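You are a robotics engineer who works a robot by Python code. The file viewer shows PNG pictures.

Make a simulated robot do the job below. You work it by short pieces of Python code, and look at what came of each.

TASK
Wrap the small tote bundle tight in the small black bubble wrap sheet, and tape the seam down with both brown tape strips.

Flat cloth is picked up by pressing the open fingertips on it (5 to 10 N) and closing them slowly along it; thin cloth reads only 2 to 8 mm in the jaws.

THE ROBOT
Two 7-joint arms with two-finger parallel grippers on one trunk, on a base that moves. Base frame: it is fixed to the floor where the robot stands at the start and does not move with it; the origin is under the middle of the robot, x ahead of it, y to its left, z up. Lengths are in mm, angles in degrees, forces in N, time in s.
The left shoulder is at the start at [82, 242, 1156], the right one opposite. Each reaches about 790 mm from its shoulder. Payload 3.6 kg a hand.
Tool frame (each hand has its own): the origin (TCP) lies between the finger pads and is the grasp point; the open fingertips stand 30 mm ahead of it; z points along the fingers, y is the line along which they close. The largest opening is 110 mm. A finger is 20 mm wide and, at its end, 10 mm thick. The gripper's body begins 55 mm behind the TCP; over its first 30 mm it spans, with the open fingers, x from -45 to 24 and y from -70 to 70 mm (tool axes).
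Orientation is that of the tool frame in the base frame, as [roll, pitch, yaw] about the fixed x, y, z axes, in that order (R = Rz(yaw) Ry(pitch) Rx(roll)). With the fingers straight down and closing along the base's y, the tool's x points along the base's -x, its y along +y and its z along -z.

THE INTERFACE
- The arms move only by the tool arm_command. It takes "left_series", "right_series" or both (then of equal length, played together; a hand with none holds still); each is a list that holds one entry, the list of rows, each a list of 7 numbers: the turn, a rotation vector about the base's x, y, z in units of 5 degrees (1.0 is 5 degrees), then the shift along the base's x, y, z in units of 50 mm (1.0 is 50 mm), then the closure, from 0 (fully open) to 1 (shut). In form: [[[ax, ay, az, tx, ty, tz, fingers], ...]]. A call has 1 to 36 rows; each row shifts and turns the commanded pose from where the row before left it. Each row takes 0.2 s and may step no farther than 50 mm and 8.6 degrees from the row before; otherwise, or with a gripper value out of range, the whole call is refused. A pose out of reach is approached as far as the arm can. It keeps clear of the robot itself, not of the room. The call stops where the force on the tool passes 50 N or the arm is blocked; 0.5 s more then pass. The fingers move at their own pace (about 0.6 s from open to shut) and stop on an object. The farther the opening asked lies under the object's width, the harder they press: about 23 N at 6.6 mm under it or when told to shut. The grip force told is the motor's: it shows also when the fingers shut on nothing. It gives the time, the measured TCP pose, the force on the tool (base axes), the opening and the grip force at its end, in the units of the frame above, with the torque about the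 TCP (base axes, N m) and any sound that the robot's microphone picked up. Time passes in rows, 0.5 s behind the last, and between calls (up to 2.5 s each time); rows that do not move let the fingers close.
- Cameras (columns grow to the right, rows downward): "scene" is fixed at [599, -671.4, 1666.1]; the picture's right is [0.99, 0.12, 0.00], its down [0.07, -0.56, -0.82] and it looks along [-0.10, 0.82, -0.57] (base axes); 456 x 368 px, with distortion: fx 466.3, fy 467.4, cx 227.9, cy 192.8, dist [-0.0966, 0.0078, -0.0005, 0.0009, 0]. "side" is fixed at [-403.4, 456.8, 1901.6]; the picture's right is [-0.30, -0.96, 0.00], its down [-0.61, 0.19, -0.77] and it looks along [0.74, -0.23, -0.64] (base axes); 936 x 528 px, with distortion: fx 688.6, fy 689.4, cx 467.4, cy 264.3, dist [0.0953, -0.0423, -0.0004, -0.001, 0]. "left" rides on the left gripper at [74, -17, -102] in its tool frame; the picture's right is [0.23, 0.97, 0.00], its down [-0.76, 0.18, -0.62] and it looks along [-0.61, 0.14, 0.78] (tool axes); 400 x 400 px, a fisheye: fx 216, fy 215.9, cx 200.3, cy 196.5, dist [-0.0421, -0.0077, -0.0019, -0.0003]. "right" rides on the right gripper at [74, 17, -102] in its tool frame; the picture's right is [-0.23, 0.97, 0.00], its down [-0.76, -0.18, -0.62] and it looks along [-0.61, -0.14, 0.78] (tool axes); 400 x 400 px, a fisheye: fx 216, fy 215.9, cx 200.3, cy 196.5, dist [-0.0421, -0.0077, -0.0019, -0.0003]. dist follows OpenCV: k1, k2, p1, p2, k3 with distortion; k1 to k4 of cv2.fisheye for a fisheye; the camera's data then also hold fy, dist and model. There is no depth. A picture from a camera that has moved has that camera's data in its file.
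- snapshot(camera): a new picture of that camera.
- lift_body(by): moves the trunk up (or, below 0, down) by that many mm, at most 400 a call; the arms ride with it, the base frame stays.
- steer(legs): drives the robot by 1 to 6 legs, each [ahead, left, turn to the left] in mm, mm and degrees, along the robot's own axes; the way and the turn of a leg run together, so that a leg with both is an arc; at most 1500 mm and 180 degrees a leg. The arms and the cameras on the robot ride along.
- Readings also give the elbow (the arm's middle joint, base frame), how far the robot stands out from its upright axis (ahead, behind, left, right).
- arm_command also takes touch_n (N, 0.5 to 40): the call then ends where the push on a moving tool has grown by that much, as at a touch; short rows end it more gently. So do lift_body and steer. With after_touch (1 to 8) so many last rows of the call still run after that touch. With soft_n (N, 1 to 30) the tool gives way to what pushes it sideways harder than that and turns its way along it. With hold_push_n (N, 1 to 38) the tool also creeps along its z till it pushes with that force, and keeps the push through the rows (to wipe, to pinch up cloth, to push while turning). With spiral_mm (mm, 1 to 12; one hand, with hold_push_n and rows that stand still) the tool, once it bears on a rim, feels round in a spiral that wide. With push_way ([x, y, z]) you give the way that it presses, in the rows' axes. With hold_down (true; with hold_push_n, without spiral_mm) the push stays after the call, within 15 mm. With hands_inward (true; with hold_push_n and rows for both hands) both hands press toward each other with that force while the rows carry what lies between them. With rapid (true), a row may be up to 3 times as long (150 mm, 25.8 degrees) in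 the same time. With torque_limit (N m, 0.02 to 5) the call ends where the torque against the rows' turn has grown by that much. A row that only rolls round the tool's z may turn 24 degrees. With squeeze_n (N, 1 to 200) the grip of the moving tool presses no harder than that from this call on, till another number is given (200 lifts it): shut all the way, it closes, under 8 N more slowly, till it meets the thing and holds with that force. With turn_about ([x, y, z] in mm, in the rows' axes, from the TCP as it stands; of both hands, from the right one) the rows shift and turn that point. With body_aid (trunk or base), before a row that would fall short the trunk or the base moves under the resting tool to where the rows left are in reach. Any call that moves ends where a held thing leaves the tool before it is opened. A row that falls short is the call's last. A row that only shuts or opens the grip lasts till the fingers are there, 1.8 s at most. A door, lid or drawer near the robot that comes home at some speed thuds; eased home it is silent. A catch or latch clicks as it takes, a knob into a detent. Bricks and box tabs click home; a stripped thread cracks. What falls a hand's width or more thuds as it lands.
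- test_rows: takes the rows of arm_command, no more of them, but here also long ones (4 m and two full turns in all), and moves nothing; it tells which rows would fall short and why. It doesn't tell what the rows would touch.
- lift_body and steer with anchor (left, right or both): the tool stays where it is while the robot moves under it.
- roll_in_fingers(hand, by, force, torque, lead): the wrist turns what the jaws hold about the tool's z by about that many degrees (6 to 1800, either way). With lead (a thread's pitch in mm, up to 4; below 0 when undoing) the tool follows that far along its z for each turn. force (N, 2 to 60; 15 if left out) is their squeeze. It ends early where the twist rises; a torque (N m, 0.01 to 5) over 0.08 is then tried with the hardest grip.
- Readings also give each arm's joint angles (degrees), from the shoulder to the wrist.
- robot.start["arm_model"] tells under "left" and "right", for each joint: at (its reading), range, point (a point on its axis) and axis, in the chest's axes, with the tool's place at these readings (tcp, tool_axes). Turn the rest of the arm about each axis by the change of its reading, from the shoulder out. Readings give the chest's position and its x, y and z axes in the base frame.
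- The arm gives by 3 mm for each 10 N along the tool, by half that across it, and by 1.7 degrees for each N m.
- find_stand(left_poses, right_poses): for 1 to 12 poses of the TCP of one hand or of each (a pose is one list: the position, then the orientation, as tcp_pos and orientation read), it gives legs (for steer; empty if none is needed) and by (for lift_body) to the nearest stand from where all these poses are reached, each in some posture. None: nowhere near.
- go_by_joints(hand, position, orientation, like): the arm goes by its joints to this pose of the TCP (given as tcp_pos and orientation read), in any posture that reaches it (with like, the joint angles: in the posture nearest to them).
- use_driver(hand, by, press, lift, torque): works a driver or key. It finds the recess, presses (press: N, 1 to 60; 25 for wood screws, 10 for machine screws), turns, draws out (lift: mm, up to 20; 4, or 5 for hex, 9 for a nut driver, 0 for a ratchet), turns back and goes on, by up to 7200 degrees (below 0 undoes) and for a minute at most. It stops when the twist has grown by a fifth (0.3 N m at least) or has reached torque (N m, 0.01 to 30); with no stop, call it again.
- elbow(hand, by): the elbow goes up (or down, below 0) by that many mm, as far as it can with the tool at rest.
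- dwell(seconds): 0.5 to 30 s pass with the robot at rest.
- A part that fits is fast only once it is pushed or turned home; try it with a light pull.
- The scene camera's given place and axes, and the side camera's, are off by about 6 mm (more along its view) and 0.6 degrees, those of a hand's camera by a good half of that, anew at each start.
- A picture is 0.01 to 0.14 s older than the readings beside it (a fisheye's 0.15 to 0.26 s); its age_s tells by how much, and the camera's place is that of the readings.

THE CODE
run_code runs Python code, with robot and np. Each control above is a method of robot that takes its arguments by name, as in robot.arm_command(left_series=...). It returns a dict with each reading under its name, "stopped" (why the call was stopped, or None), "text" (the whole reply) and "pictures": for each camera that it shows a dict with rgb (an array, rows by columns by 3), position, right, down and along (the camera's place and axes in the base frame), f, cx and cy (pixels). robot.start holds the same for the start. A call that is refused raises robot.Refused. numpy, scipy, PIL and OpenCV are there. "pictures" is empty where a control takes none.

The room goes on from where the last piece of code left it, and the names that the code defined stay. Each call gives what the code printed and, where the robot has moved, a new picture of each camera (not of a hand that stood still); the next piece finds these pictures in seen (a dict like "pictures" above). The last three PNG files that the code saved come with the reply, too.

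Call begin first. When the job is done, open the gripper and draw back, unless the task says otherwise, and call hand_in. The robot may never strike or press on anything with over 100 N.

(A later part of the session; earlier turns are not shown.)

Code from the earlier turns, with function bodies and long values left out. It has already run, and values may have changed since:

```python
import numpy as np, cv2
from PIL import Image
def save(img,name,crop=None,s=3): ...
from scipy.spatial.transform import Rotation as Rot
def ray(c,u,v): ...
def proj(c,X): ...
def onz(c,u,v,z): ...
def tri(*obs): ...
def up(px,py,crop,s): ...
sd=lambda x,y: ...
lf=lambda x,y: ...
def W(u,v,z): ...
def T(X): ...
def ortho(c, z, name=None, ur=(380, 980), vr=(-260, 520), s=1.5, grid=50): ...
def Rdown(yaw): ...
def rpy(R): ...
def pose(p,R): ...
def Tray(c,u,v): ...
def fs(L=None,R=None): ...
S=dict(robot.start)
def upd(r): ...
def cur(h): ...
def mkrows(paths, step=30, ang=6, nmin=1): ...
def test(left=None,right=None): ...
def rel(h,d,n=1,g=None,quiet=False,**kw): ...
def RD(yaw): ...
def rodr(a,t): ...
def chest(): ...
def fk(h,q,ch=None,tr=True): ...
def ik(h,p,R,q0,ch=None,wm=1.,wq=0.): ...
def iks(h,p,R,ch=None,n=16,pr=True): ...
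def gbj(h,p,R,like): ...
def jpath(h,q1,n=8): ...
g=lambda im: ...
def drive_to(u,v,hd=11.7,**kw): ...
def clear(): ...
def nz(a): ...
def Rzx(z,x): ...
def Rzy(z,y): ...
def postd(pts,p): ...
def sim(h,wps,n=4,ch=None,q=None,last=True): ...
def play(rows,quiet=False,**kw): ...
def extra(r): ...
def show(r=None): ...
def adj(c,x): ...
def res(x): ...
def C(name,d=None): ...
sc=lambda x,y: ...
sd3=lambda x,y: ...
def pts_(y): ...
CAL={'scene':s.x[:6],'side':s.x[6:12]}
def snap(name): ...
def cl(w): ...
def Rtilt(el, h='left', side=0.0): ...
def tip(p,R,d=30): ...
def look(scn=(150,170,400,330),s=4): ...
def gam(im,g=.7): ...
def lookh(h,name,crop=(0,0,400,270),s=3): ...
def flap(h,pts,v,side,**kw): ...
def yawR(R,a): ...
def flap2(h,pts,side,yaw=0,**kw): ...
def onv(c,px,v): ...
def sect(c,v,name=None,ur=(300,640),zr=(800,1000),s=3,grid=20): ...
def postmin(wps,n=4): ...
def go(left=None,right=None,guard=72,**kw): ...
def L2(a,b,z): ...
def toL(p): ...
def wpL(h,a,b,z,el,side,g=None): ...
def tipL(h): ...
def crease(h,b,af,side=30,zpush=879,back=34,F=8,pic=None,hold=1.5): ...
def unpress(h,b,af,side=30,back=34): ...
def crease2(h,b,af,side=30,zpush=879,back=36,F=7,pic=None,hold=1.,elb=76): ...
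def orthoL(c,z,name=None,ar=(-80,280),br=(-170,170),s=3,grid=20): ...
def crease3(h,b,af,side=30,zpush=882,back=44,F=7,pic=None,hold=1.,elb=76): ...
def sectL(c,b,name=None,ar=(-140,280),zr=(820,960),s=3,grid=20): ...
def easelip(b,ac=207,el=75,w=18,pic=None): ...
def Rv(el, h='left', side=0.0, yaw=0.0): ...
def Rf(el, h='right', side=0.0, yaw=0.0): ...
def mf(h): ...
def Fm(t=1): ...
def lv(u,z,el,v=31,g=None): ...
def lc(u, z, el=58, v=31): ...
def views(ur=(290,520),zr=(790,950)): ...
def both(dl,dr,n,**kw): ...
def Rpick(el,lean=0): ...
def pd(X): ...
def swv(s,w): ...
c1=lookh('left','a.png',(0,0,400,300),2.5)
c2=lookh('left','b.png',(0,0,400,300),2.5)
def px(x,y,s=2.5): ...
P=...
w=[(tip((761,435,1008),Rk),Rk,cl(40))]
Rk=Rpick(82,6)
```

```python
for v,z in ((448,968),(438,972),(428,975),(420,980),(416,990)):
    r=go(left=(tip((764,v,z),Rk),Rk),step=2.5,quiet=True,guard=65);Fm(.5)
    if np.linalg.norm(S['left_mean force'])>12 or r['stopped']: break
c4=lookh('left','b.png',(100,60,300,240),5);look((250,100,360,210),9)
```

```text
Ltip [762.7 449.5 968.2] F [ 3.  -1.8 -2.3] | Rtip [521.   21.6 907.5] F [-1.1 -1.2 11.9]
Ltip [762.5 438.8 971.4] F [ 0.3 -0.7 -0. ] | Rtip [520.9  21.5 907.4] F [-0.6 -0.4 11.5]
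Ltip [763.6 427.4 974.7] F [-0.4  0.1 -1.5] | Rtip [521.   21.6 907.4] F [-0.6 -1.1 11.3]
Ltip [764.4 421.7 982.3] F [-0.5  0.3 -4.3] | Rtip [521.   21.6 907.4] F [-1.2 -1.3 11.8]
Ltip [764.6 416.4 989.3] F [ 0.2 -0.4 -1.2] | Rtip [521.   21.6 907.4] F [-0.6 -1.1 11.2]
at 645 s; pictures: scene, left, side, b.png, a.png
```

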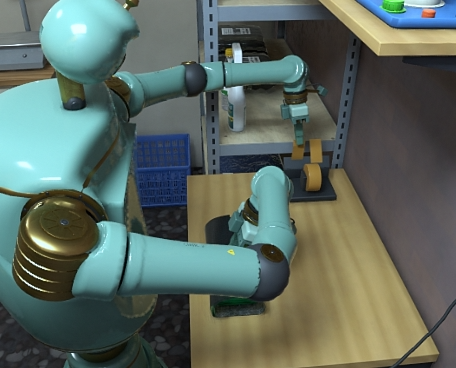

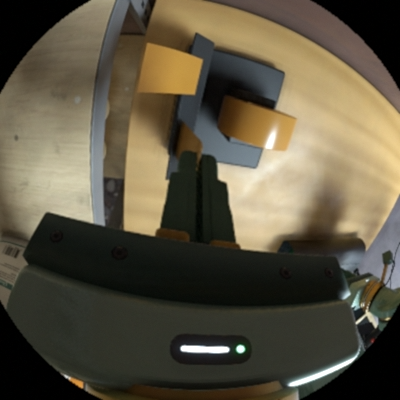

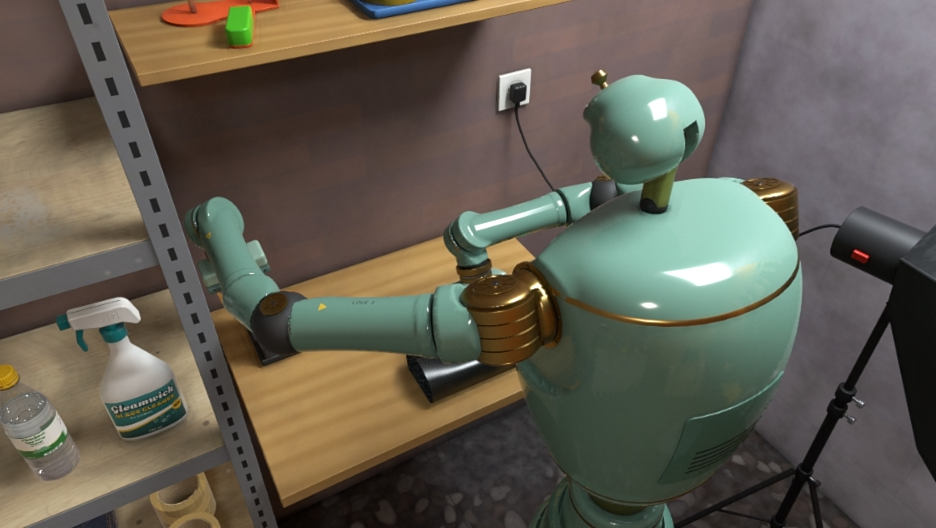

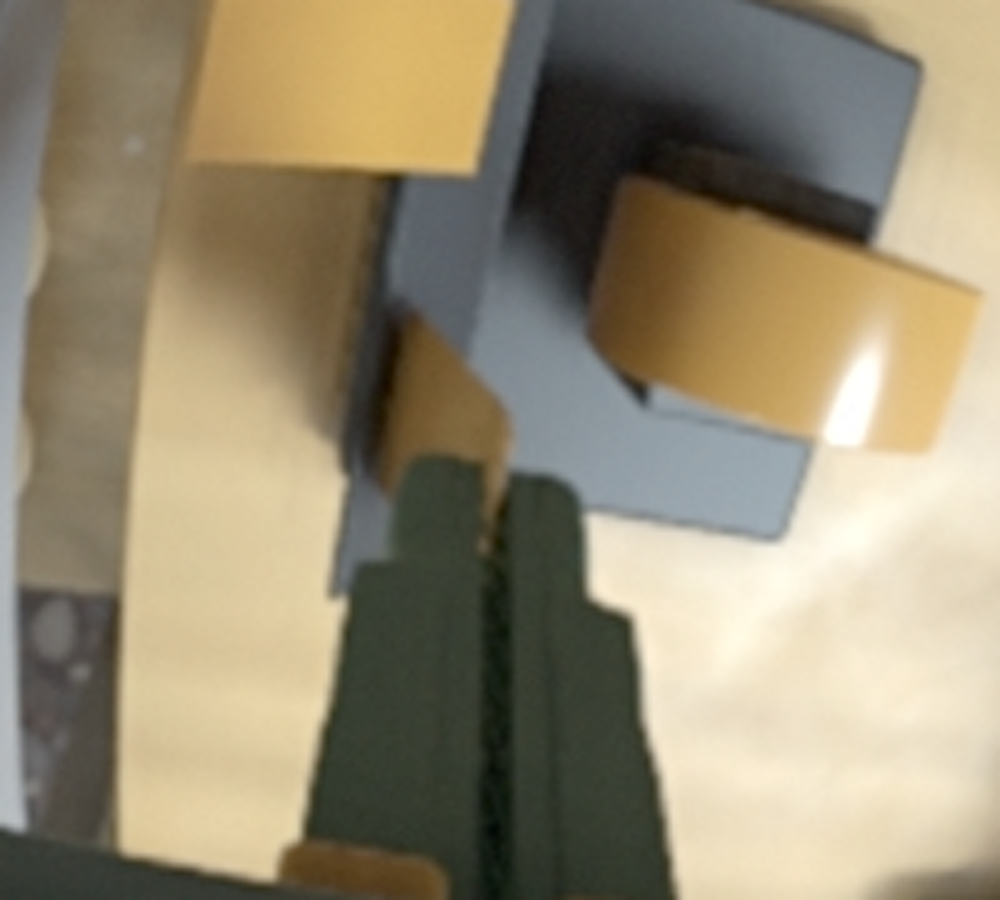

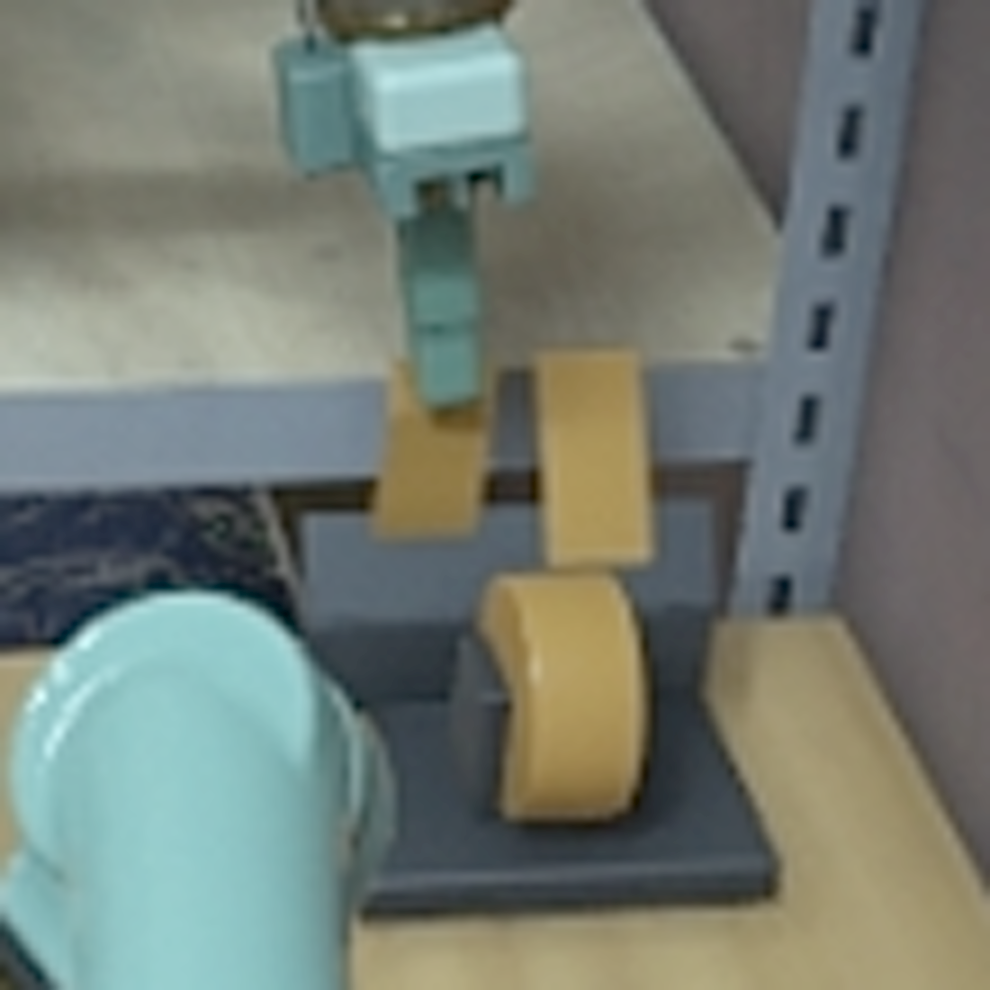

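```python
for v,z in ((412,997),(408,1008),(402,1025)):
    r=go(left=(tip((764,v,z),Rk),Rk),step=3,quiet=True,guard=65);Fm(.5)
    if np.linalg.norm(S['left_mean force'])>12 or r['stopped']: break
print(S['left_grip_width'])
c4=lookh('left','b.png',(100,60,300,240),5);look((250,90,360,200),9)
```

```text
Ltip [764.1 412.  996.5] F [-0.  -0.2 -0.2] | Rtip [520.9  21.5 907.4] F [-0.8 -1.1 11.4]
Ltip [ 764.5  406.6 1009.1] F [ 0.3 -0.1 -0.1] | Rtip [520.9  21.5 907.4] F [-0.8 -1.  11.2]
Ltip [ 762.3  401.3 1022.2] F [ 0.1 -0.1 -0.2] | Rtip [520.9  21.5 907.4] F [-1.  -0.6 11.4]
1.4
at 655 s; pictures: scene, left, side, b.png, a.png
```

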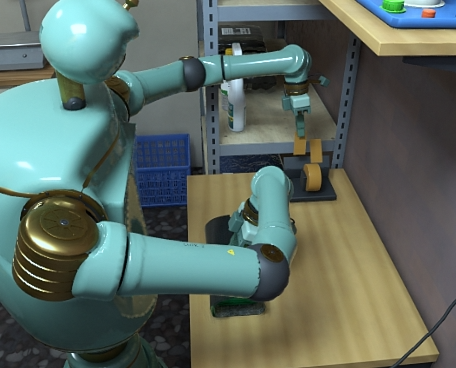

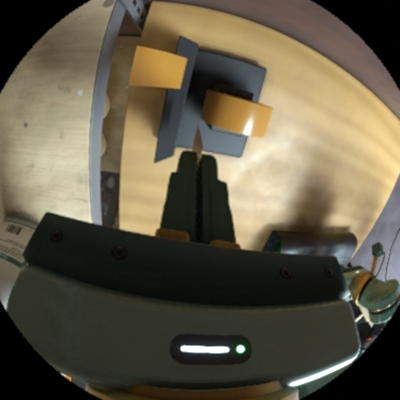

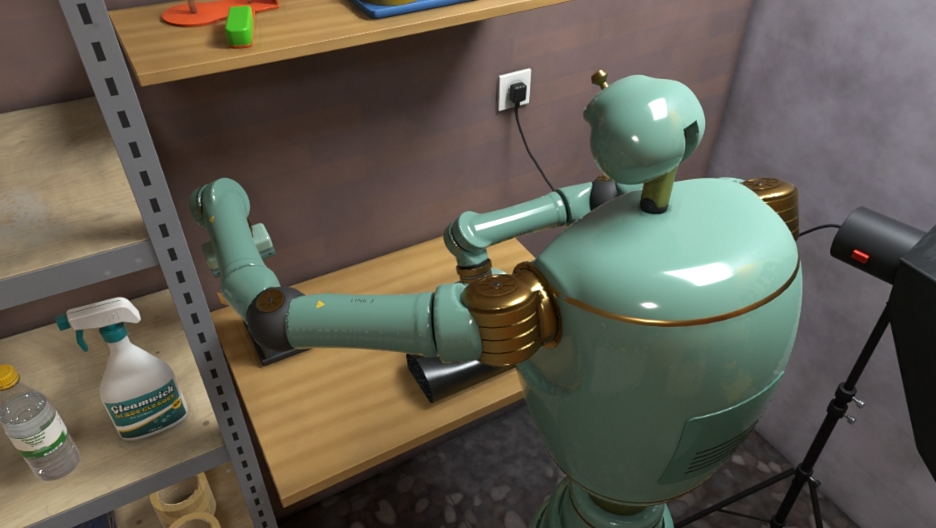

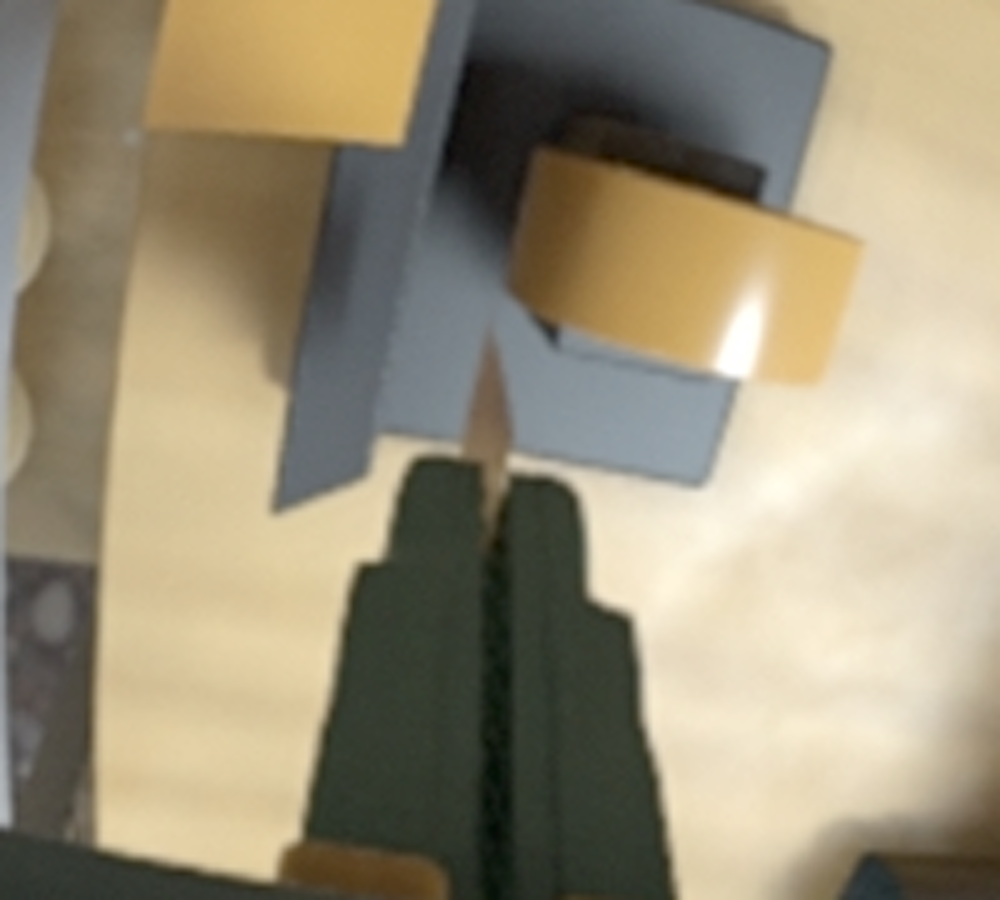

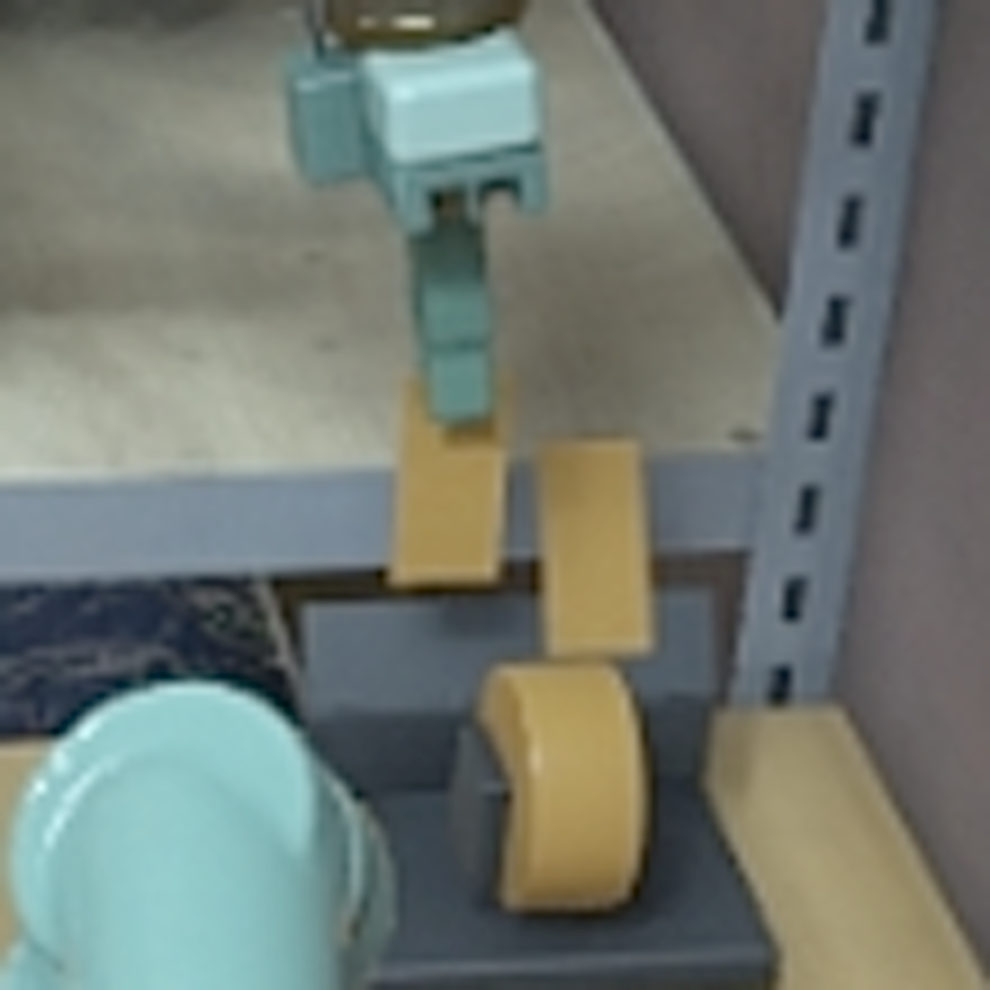

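```python
go(left=[(tip((762,330,1030),Rpick(78)),Rpick(78)),(tip((752,240,1025),Rpick(72)),Rpick(72))],step=15,quiet=True);clear()
r=drive_to(118,-45,anchor='right');Fm(.5);clear()
Ra=Rtilt(55,'left',0)
w=[(tip((590,230,1005),Ra),Ra)]
sim('left',w);r=test(left=w)
if 'every row' in r['text']:
    go(left=w,step=15,ang=6);clear()
    cT=lookh('left','b.png',(100,60,300,240),5);look((200,130,330,250),8)
```

```text
post dist (axis) 99.0
 right min v -316.0
L [ 657.2  268.  1053.6] z [ 0.32 -0.   -0.95] y [-0.01 -1.    0.  ] F [1.1 0.9 0.7] w 1.4 gf 22.8 elb [ 363.  437. 1208.] q [  79   56  -72  100  100  -98 -108]
R [533.3  21.5 937. ] z [-0.41  0.   -0.91] y [-0. -1. -0.] F [-0.5 -0.8 10.9] w 39.8 gf 0.1 elb [ 460. -222. 1149.] q [  75   -7  -86   56  130 -116  -78]
base [118.7 -45.9   0. ] 11.7 chest [ 152.9  -47.  1256.5]
Ltip [ 667.   267.8 1024.9] F [ 0.1 -0.3  0. ] | Rtip [521.2  21.6 909.6] F [-0.8 -1.1 11.2]
 post dist (axis) 123.0
 right min v -289.0
l [ 573.  230. 1030.] err 0.0 margin 13 post 129 elb [ 302.  470. 1183.] wrist [ 464.  230. 1185.] [ 62  66 -68 131  70 -90   2]
every row is in reach
L [ 572.2  228.6 1030.3] z [ 0.58  0.   -0.82] y [ 0.82 -0.    0.58] F [-1.   0.4 -0.4] w 1.4 gf 23.3 elb [ 305.  470. 1191.] q [ 65  67 -71 131  70 -90   3]
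R [533.4  21.5 937. ] z [-0.41  0.   -0.91] y [-0. -1. -0.] F [-0.7 -0.8 10.5] w 39.8 gf 0.0 elb [ 463. -223. 1151.] q [  75   -7  -86   56  130 -116  -78]
 post dist (axis) 167.0
 right min v -289.0
at 664 s; pictures: scene, left, side, b.png, a.png
```

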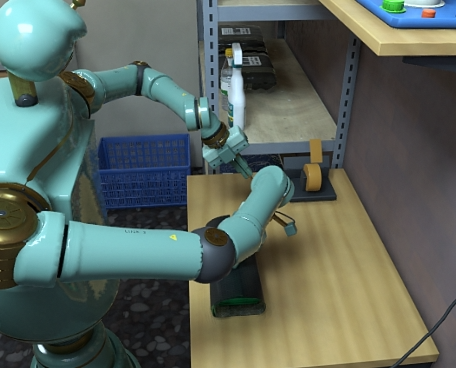

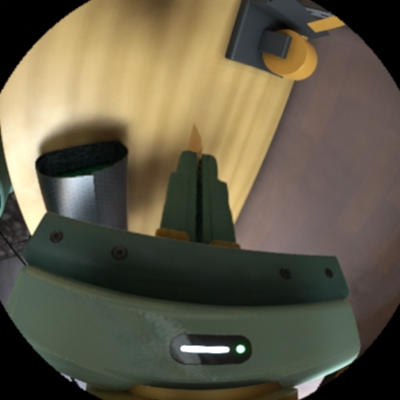

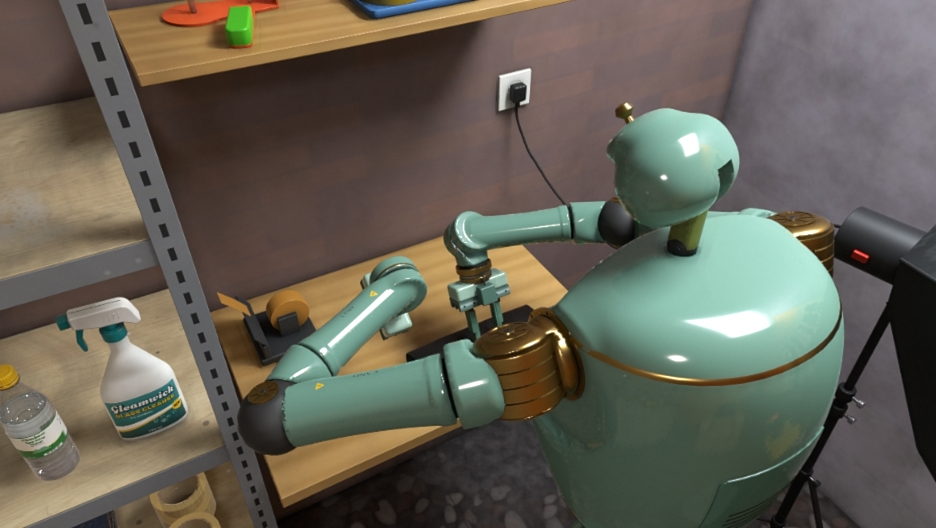

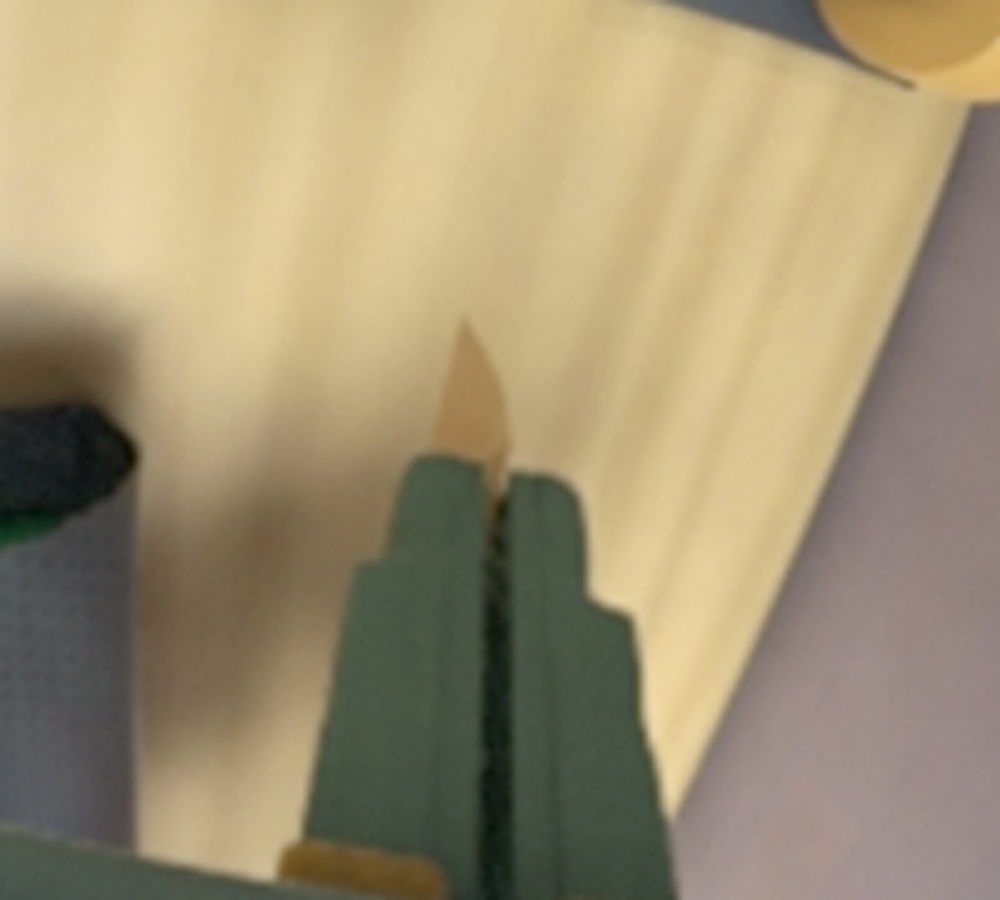

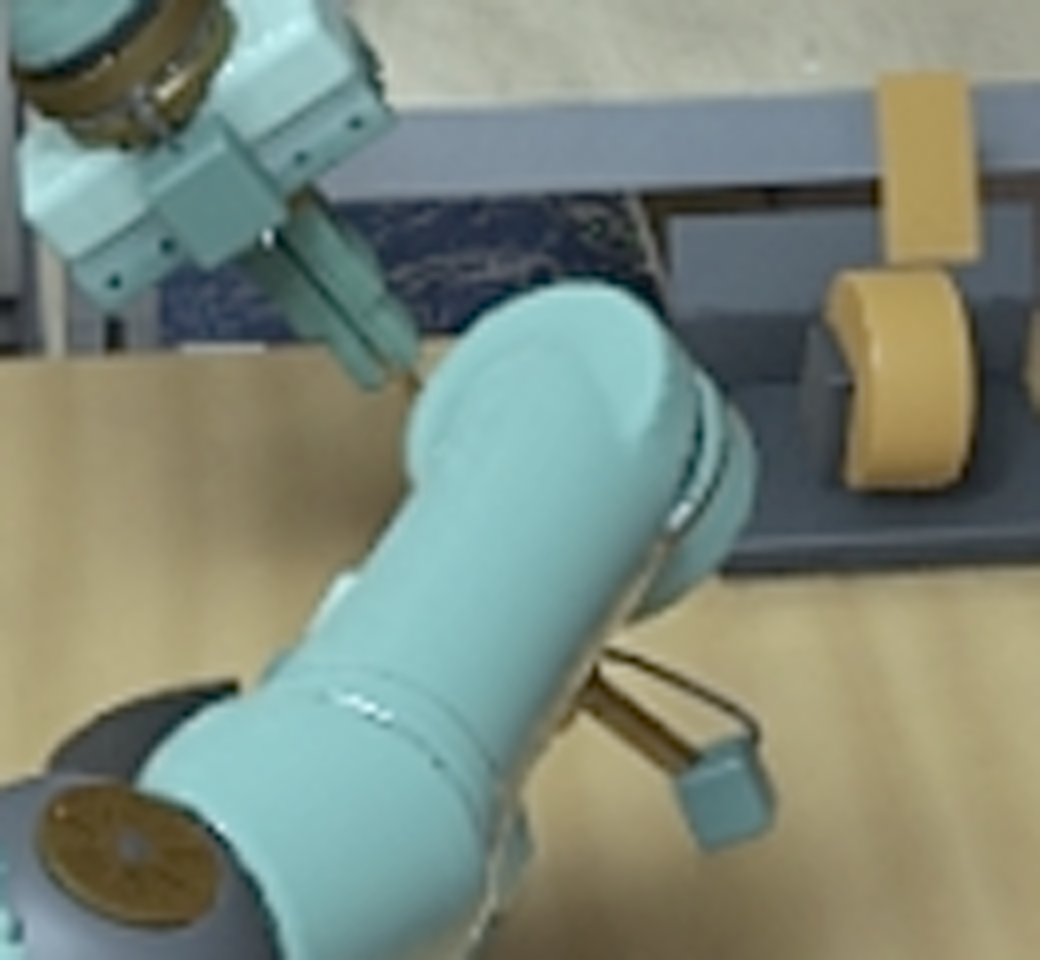

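```python
def Rt(el,sk=8): return Rtilt(el,'left',0)@Rot.from_euler('y',sk,degrees=True).as_matrix()
w=[(tip((560,190,1000),Rt(40)),Rt(40)),(tip((525,130,975),Rt(32)),Rt(32)),(tip((522,95,962),Rt(30)),Rt(30))]
sim('left',w);r=test(left=w+[(tip((514,95,917),Rt(30)),Rt(30))])
if 'every row' in r['text']:
    go(left=w,step=10,ang=4,quiet=True);Fm(.5)
    cL=lookh('left','b.png',(50,40,300,240),4);cR=lookh('right','c.png',(0,40,250,240),4);look((190,170,300,280),9)
```

```text
l [ 537.  186. 1019.] err 0.0 margin 2 post 172 elb [ 321.  440. 1130.] wrist [ 393.  159. 1140.] [  53   56  -74  142   48 -115   28]
l [500. 126. 991.] err 0.0 margin 1 post 179 elb [ 276.  373. 1019.] wrist [ 340.   99. 1090.] [  27   39  -65  141   21 -124   22]
l [496.  91. 977.] err 0.0 margin 4 post 271 elb [207. 301. 962.] wrist [ 333.   64. 1071.] [   9   24  -53  137   -1 -110   -1]
every row is in reach
Ltip [521.5  96.1 962.4] F [ 0.2 -0.3 -0.4] | Rtip [521.3  21.5 909.6] F [-0.8 -1.2 11.2]
at 669 s; pictures: scene, left, side, b.png, c.png, a.png
```

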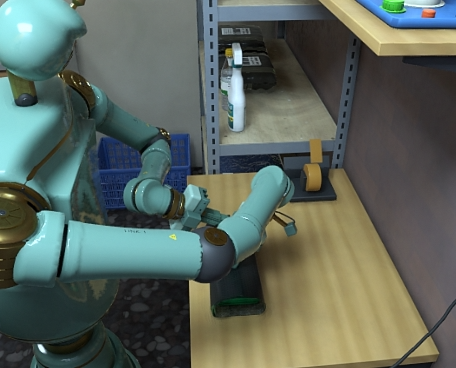

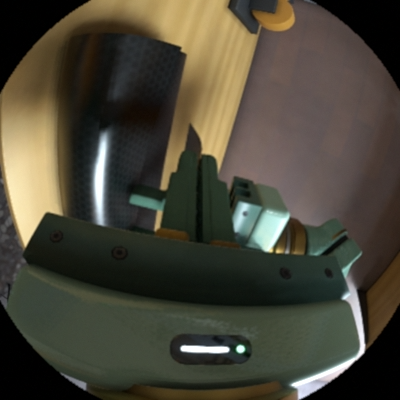

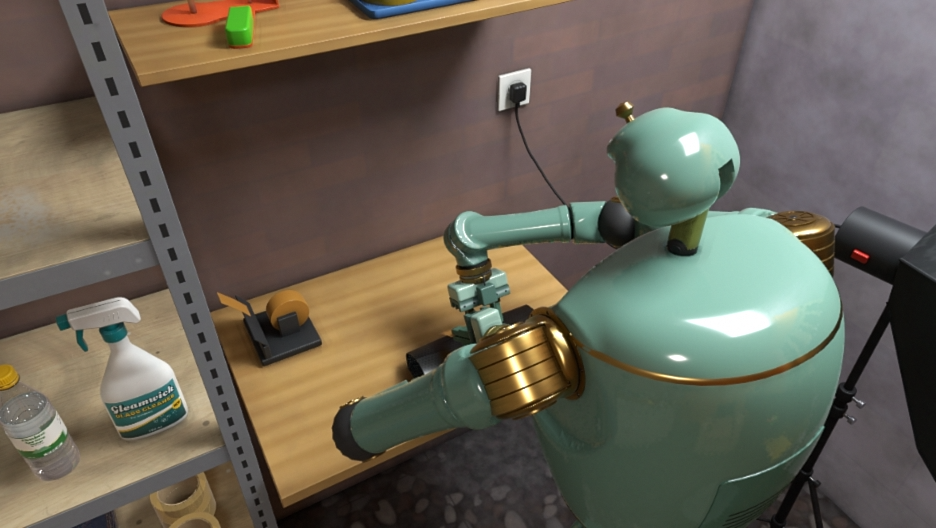

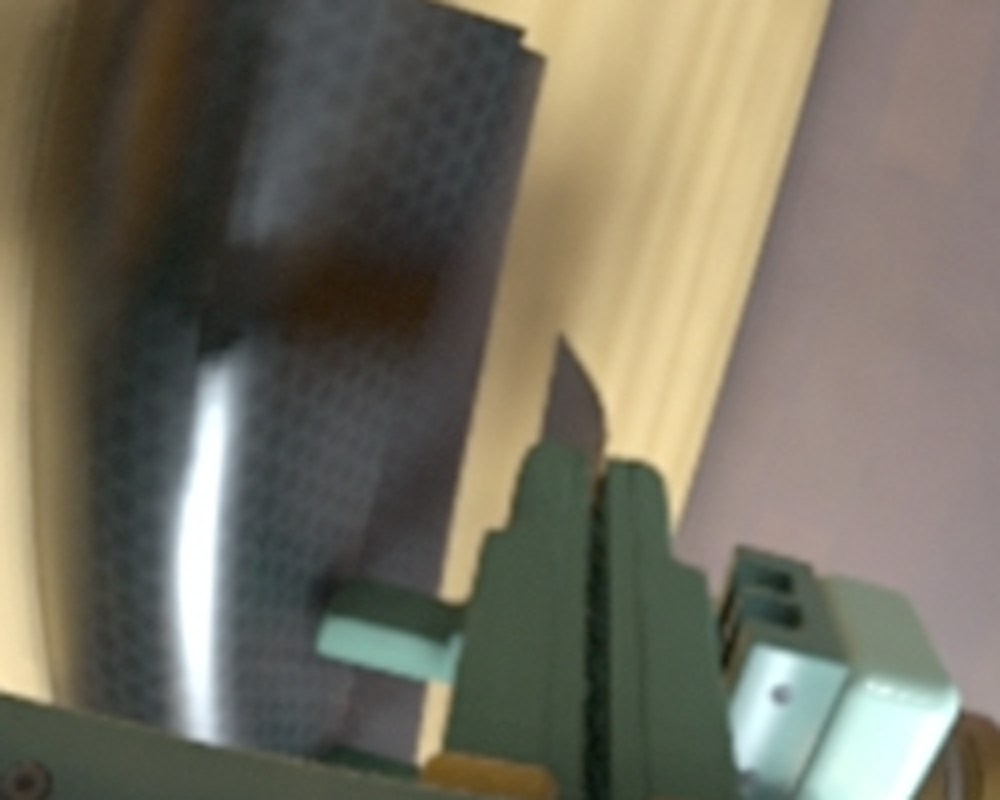

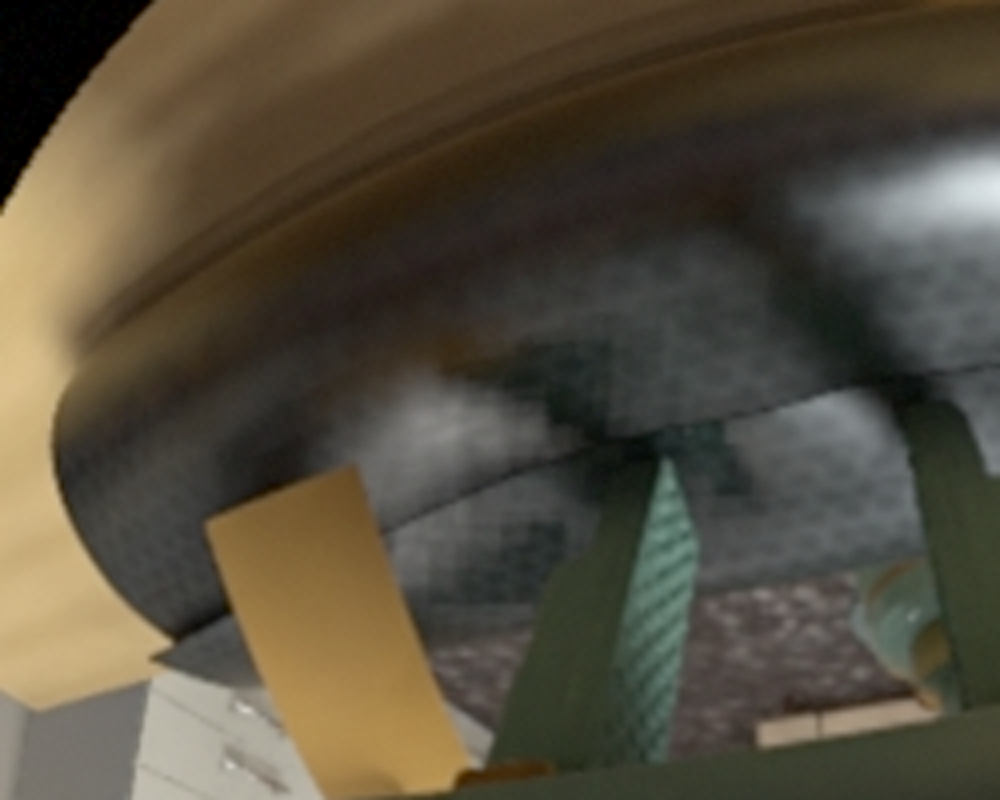

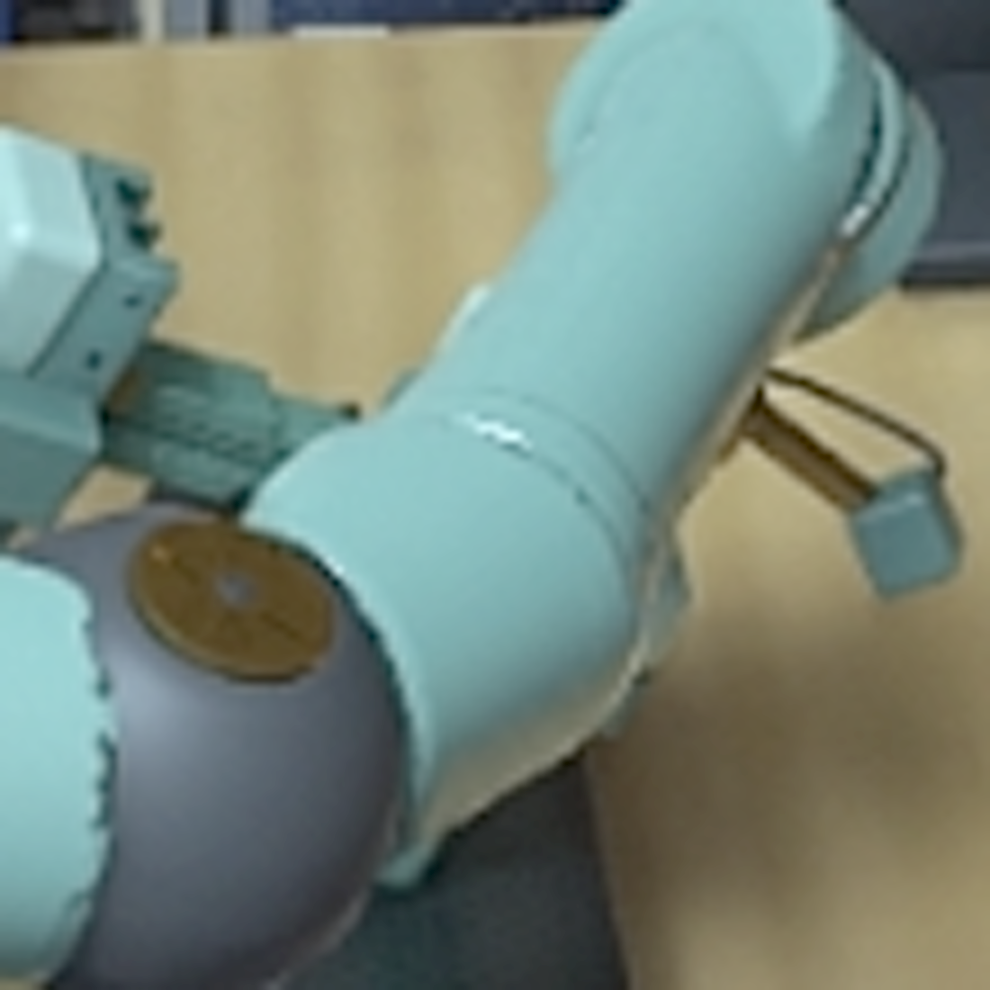

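```python
def pc(x,y,o,s=4): return (x+.5)/s-.5+o[0],(y+.5)/s-.5+o[1]
X,e=tri((cL,*pc(561,333,(50,40))),(cR,*pc(205,523,(0,40))));print('strip left corner',T(X).round(1),e);zc=X[2]
print('strip right corner',T(onz(cR,*pc(355,464,(0,40)),zc)).round(1))
X,e=tri((cL,*pc(525,30,(50,40))),(cR,*pc(150,657,(0,40))));print('flap left corner',T(X).round(1),e)
for z in (906,910,914):
    print(z,'seam R',T(onz(cR,*pc(385,533,(0,40)),z)).round(1),T(onz(cR,*pc(640,437,(0,40)),z)).round(1),'seam L',T(onz(cL,*pc(385,440,(50,40)),z)).round(1),T(onz(cL,*pc(345,700,(50,40)),z)).round(1))
```

```text
strip left corner [572.3 111.7 919.9] [1.3, 1.3]
strip right corner [572.3  78.6 919.9]
flap left corner [535.4 178.7 915.1] [0.6, 0.6]
906 seam R [539.9  98.8 906. ] [546.2  43.9 906. ] seam L [528.9  86.3 906. ] [525.   18.4 906. ]
910 seam R [544.5  94.7 910. ] [550.5  42.2 910. ] seam L [524.   88.6 910. ] [520.2  23.2 910. ]
914 seam R [549.   90.6 914. ] [554.8  40.5 914. ] seam L [519.   90.9 914. ] [515.4  27.9 914. ]
at 669 s; pictures: none, as the robot has not moved
```

```python
p,R=cur('right');wd=S['right_grip_width']
def mark(c,pts,crop,s,name):
    im=cv2.resize(gam(np.ascontiguousarray(c['rgb'][crop[1]:crop[3],crop[0]:crop[2]]),.55),None,fx=s,fy=s,interpolation=cv2.INTER_CUBIC)
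    for X,col in pts:
        q=proj(c,np.array([X],float)).reshape(2);cv2.circle(im,(int((q[0]-crop[0]+.5)*s),int((q[1]-crop[1]+.5)*s)),3,col,-1)
    Image.fromarray(im).save(name)
pts=[(p+30*R[:,2]+sx*10*R[:,0]+sy*(wd/2+d)*R[:,1],(255,0,0)) for sx in(-1,1) for sy in(-1,1) for d in(0,10)]
pts+=[(W(u,v,907),(255,255,0) if u==540 else (0,200,255)) for u in(520,540,560) for v in range(0,181,30)]
mark(cL,pts,(90,40,230,240),6,'b.png');mark(cR,pts,(20,80,270,230),5,'c.png')
```

```text
at 669 s; pictures: b.png, c.png
```

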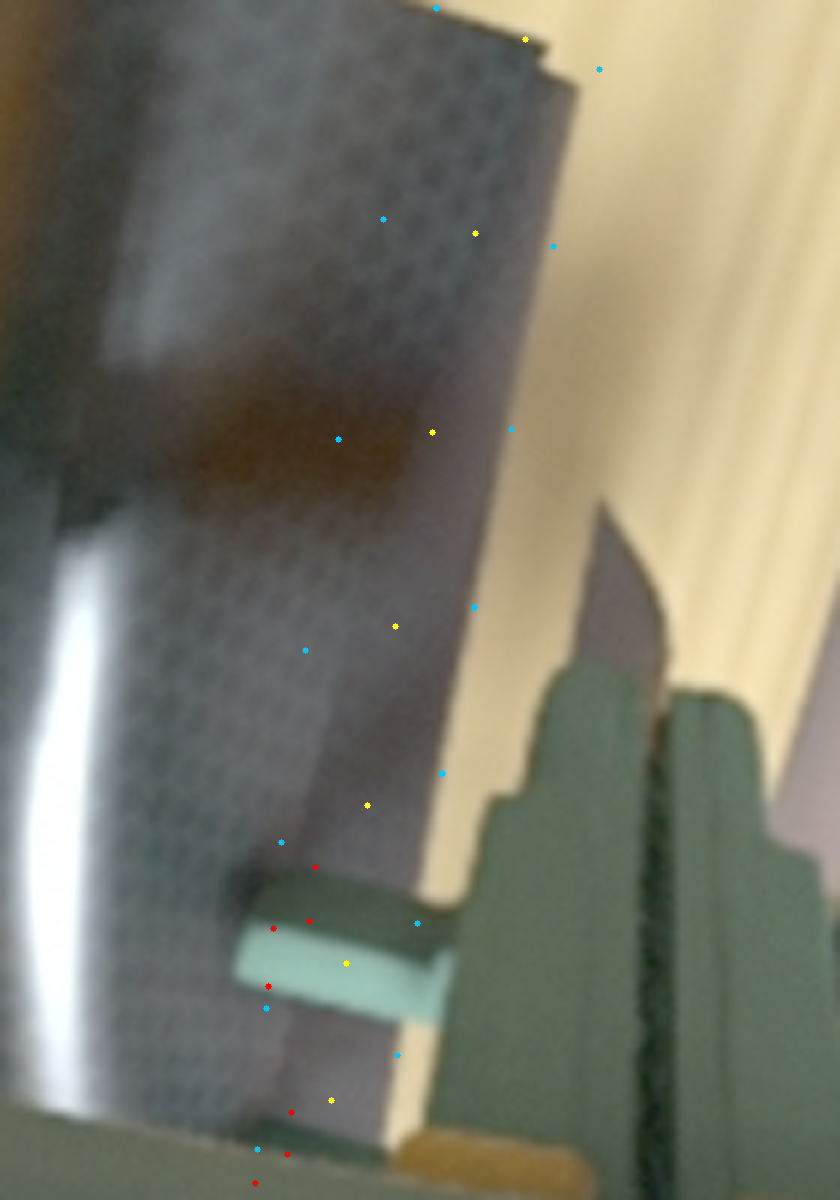

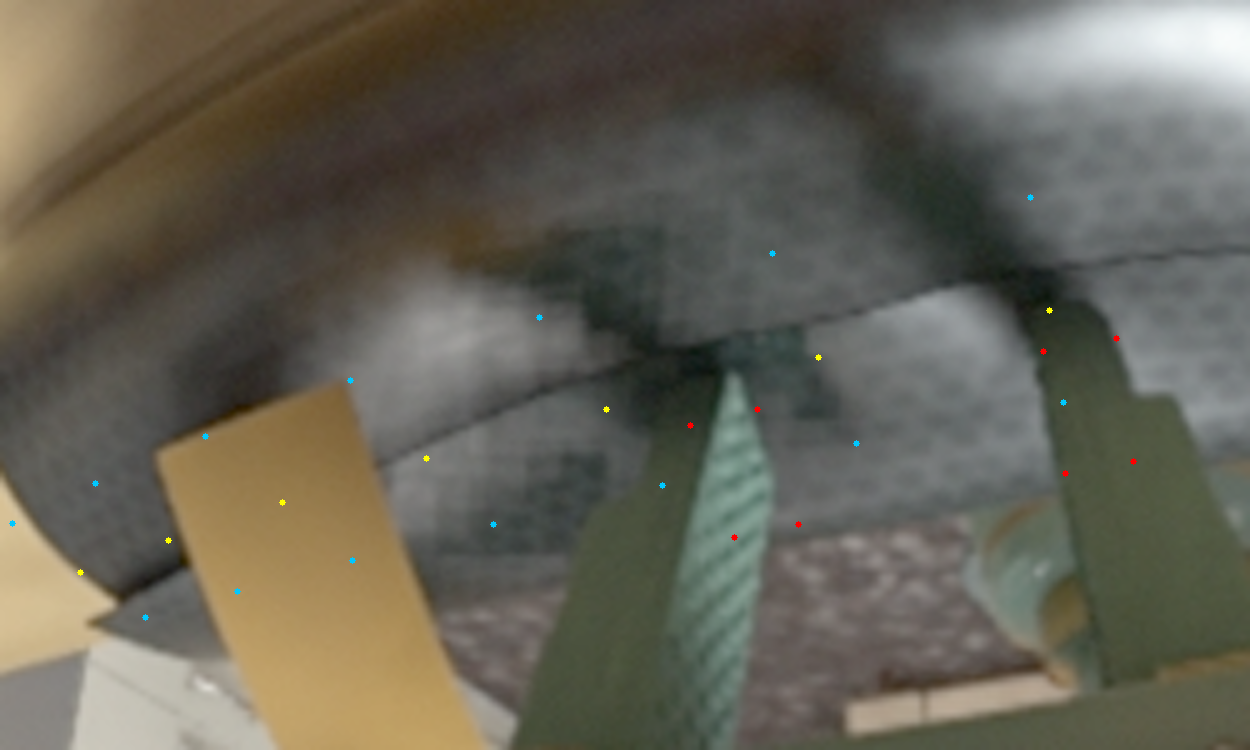

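```python
p,R=cur('left')
for nm,(x,y) in {'open a':(117,139),'open b':(277,171.5),'shut a':(196,152),'shut b':(202,155),'44 a':(164,146.5),'44 b':(233,161)}.items():
    o,d=ray(cL,x,y);o=R.T@(o-p);d=R.T@d;t=(10-o[0])/d[0];print(nm,(o+t*d).round(1))
print(CAL)
```

```text
open a [ 10.  -59.9  26.4]
open b [10.  54.5 26.7]
shut a [10.  -5.6 27.6]
shut b [10.  -1.5 25. ]
44 a [ 10.  -27.1  26.6]
44 b [10.  20.  26.2]
{'scene': array([ 5.18892582, -7.22551583, -3.76559142, -0.47266432,  0.02187154,
        0.08302199]), 'side': array([-0.40834125,  2.10527846,  4.7159847 , -0.10716594,  0.15107389,
       -0.17003996])}
at 669 s; pictures: none, as the robot has not moved
```

```python
p,R=cur('right')
obs=[]
for nm,(x,y) in {'open a':(122,166),'open b':(275.5,133),'40 a':(166,154),'40 b':(225,140)}.items():
    o,d=ray(cR,x,y);o=R.T@(o-p);d=R.T@d;t=(10-o[0])/d[0];print(nm,(o+t*d).round(1))
HC={'left':np.array([0,2.8,3.5]),'right':np.array([0,0,0.])}
def hc(c,h,off=None):
    c=dict(c);R=cur(h)[1];c['position']=np.array(c['position'])+R@(HC[h] if off is None else off);return c
```

```text
open a [ 10.  -63.4  42.7]
open b [10.  57.8 44.4]
40 a [ 10.  -25.7  44.1]
40 b [10.  19.4 46.8]
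at 669 s; pictures: none, as the robot has not moved
```

```python
HC={'left':np.array([-2.,3.,6.5]),'right':np.array([-5.9,1.,0.])}
L_,R_c=hc(cL,'left'),hc(cR,'right')
X,e=tri((L_,*pc(561,333,(50,40))),(R_c,*pc(205,523,(0,40))));print('strip left corner',T(X).round(1),e);zc=X[2]
print('strip right corner',T(onz(R_c,*pc(355,464,(0,40)),zc)).round(1))
X,e=tri((L_,*pc(525,30,(50,40))),(R_c,*pc(150,657,(0,40))));print('flap left corner',T(X).round(1),e)
for z in (903,906,910):
    print(z,'seam R',T(onz(R_c,*pc(385,533,(0,40)),z)).round(1),T(onz(R_c,*pc(640,437,(0,40)),z)).round(1),'seam L',T(onz(L_,*pc(385,440,(50,40)),z)).round(1),T(onz(L_,*pc(345,700,(50,40)),z)).round(1))
```

```text
strip left corner [568.2 111.6 923.7] [0.7, 0.7]
strip right corner [568.2  76.3 923.7]
flap left corner [532.7 175.1 920.1] [0.7, 0.7]
903 seam R [528.4 103.4 903. ] [535.   45.2 903. ] seam L [538.9  84.  903. ] [535.   14.8 903. ]
906 seam R [531.8 100.3 906. ] [538.3  43.9 906. ] seam L [535.2  85.7 906. ] [531.4  18.3 906. ]
910 seam R [536.3  96.2 910. ] [542.5  42.2 910. ] seam L [530.3  88.  910. ] [526.6  23.  910. ]
at 669 s; pictures: none, as the robot has not moved
```

```python
def tv():
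    global cL,cR
    cL=snap('left');cR=snap('right')
    save(gam(cL['rgb'],.6),'b.png',(70,50,280,220),5);save(gam(cR['rgb'],.6),'c.png',(0,60,250,240),4)
go(left=(tip((523,94,938),Rt(30)),Rt(30)),step=3,quiet=True)
go(left=(tip((519,94,930),Rt(30)),Rt(30)),step=2,quiet=True);Fm(.5);tv()
```

```text
Ltip [519.3  93.6 930.1] F [ 0.1  0.3 -0.4] | Rtip [521.2  21.5 909.6] F [-0.9 -1.2 11.3]
at 673 s; pictures: scene, left, side, b.png, c.png
```

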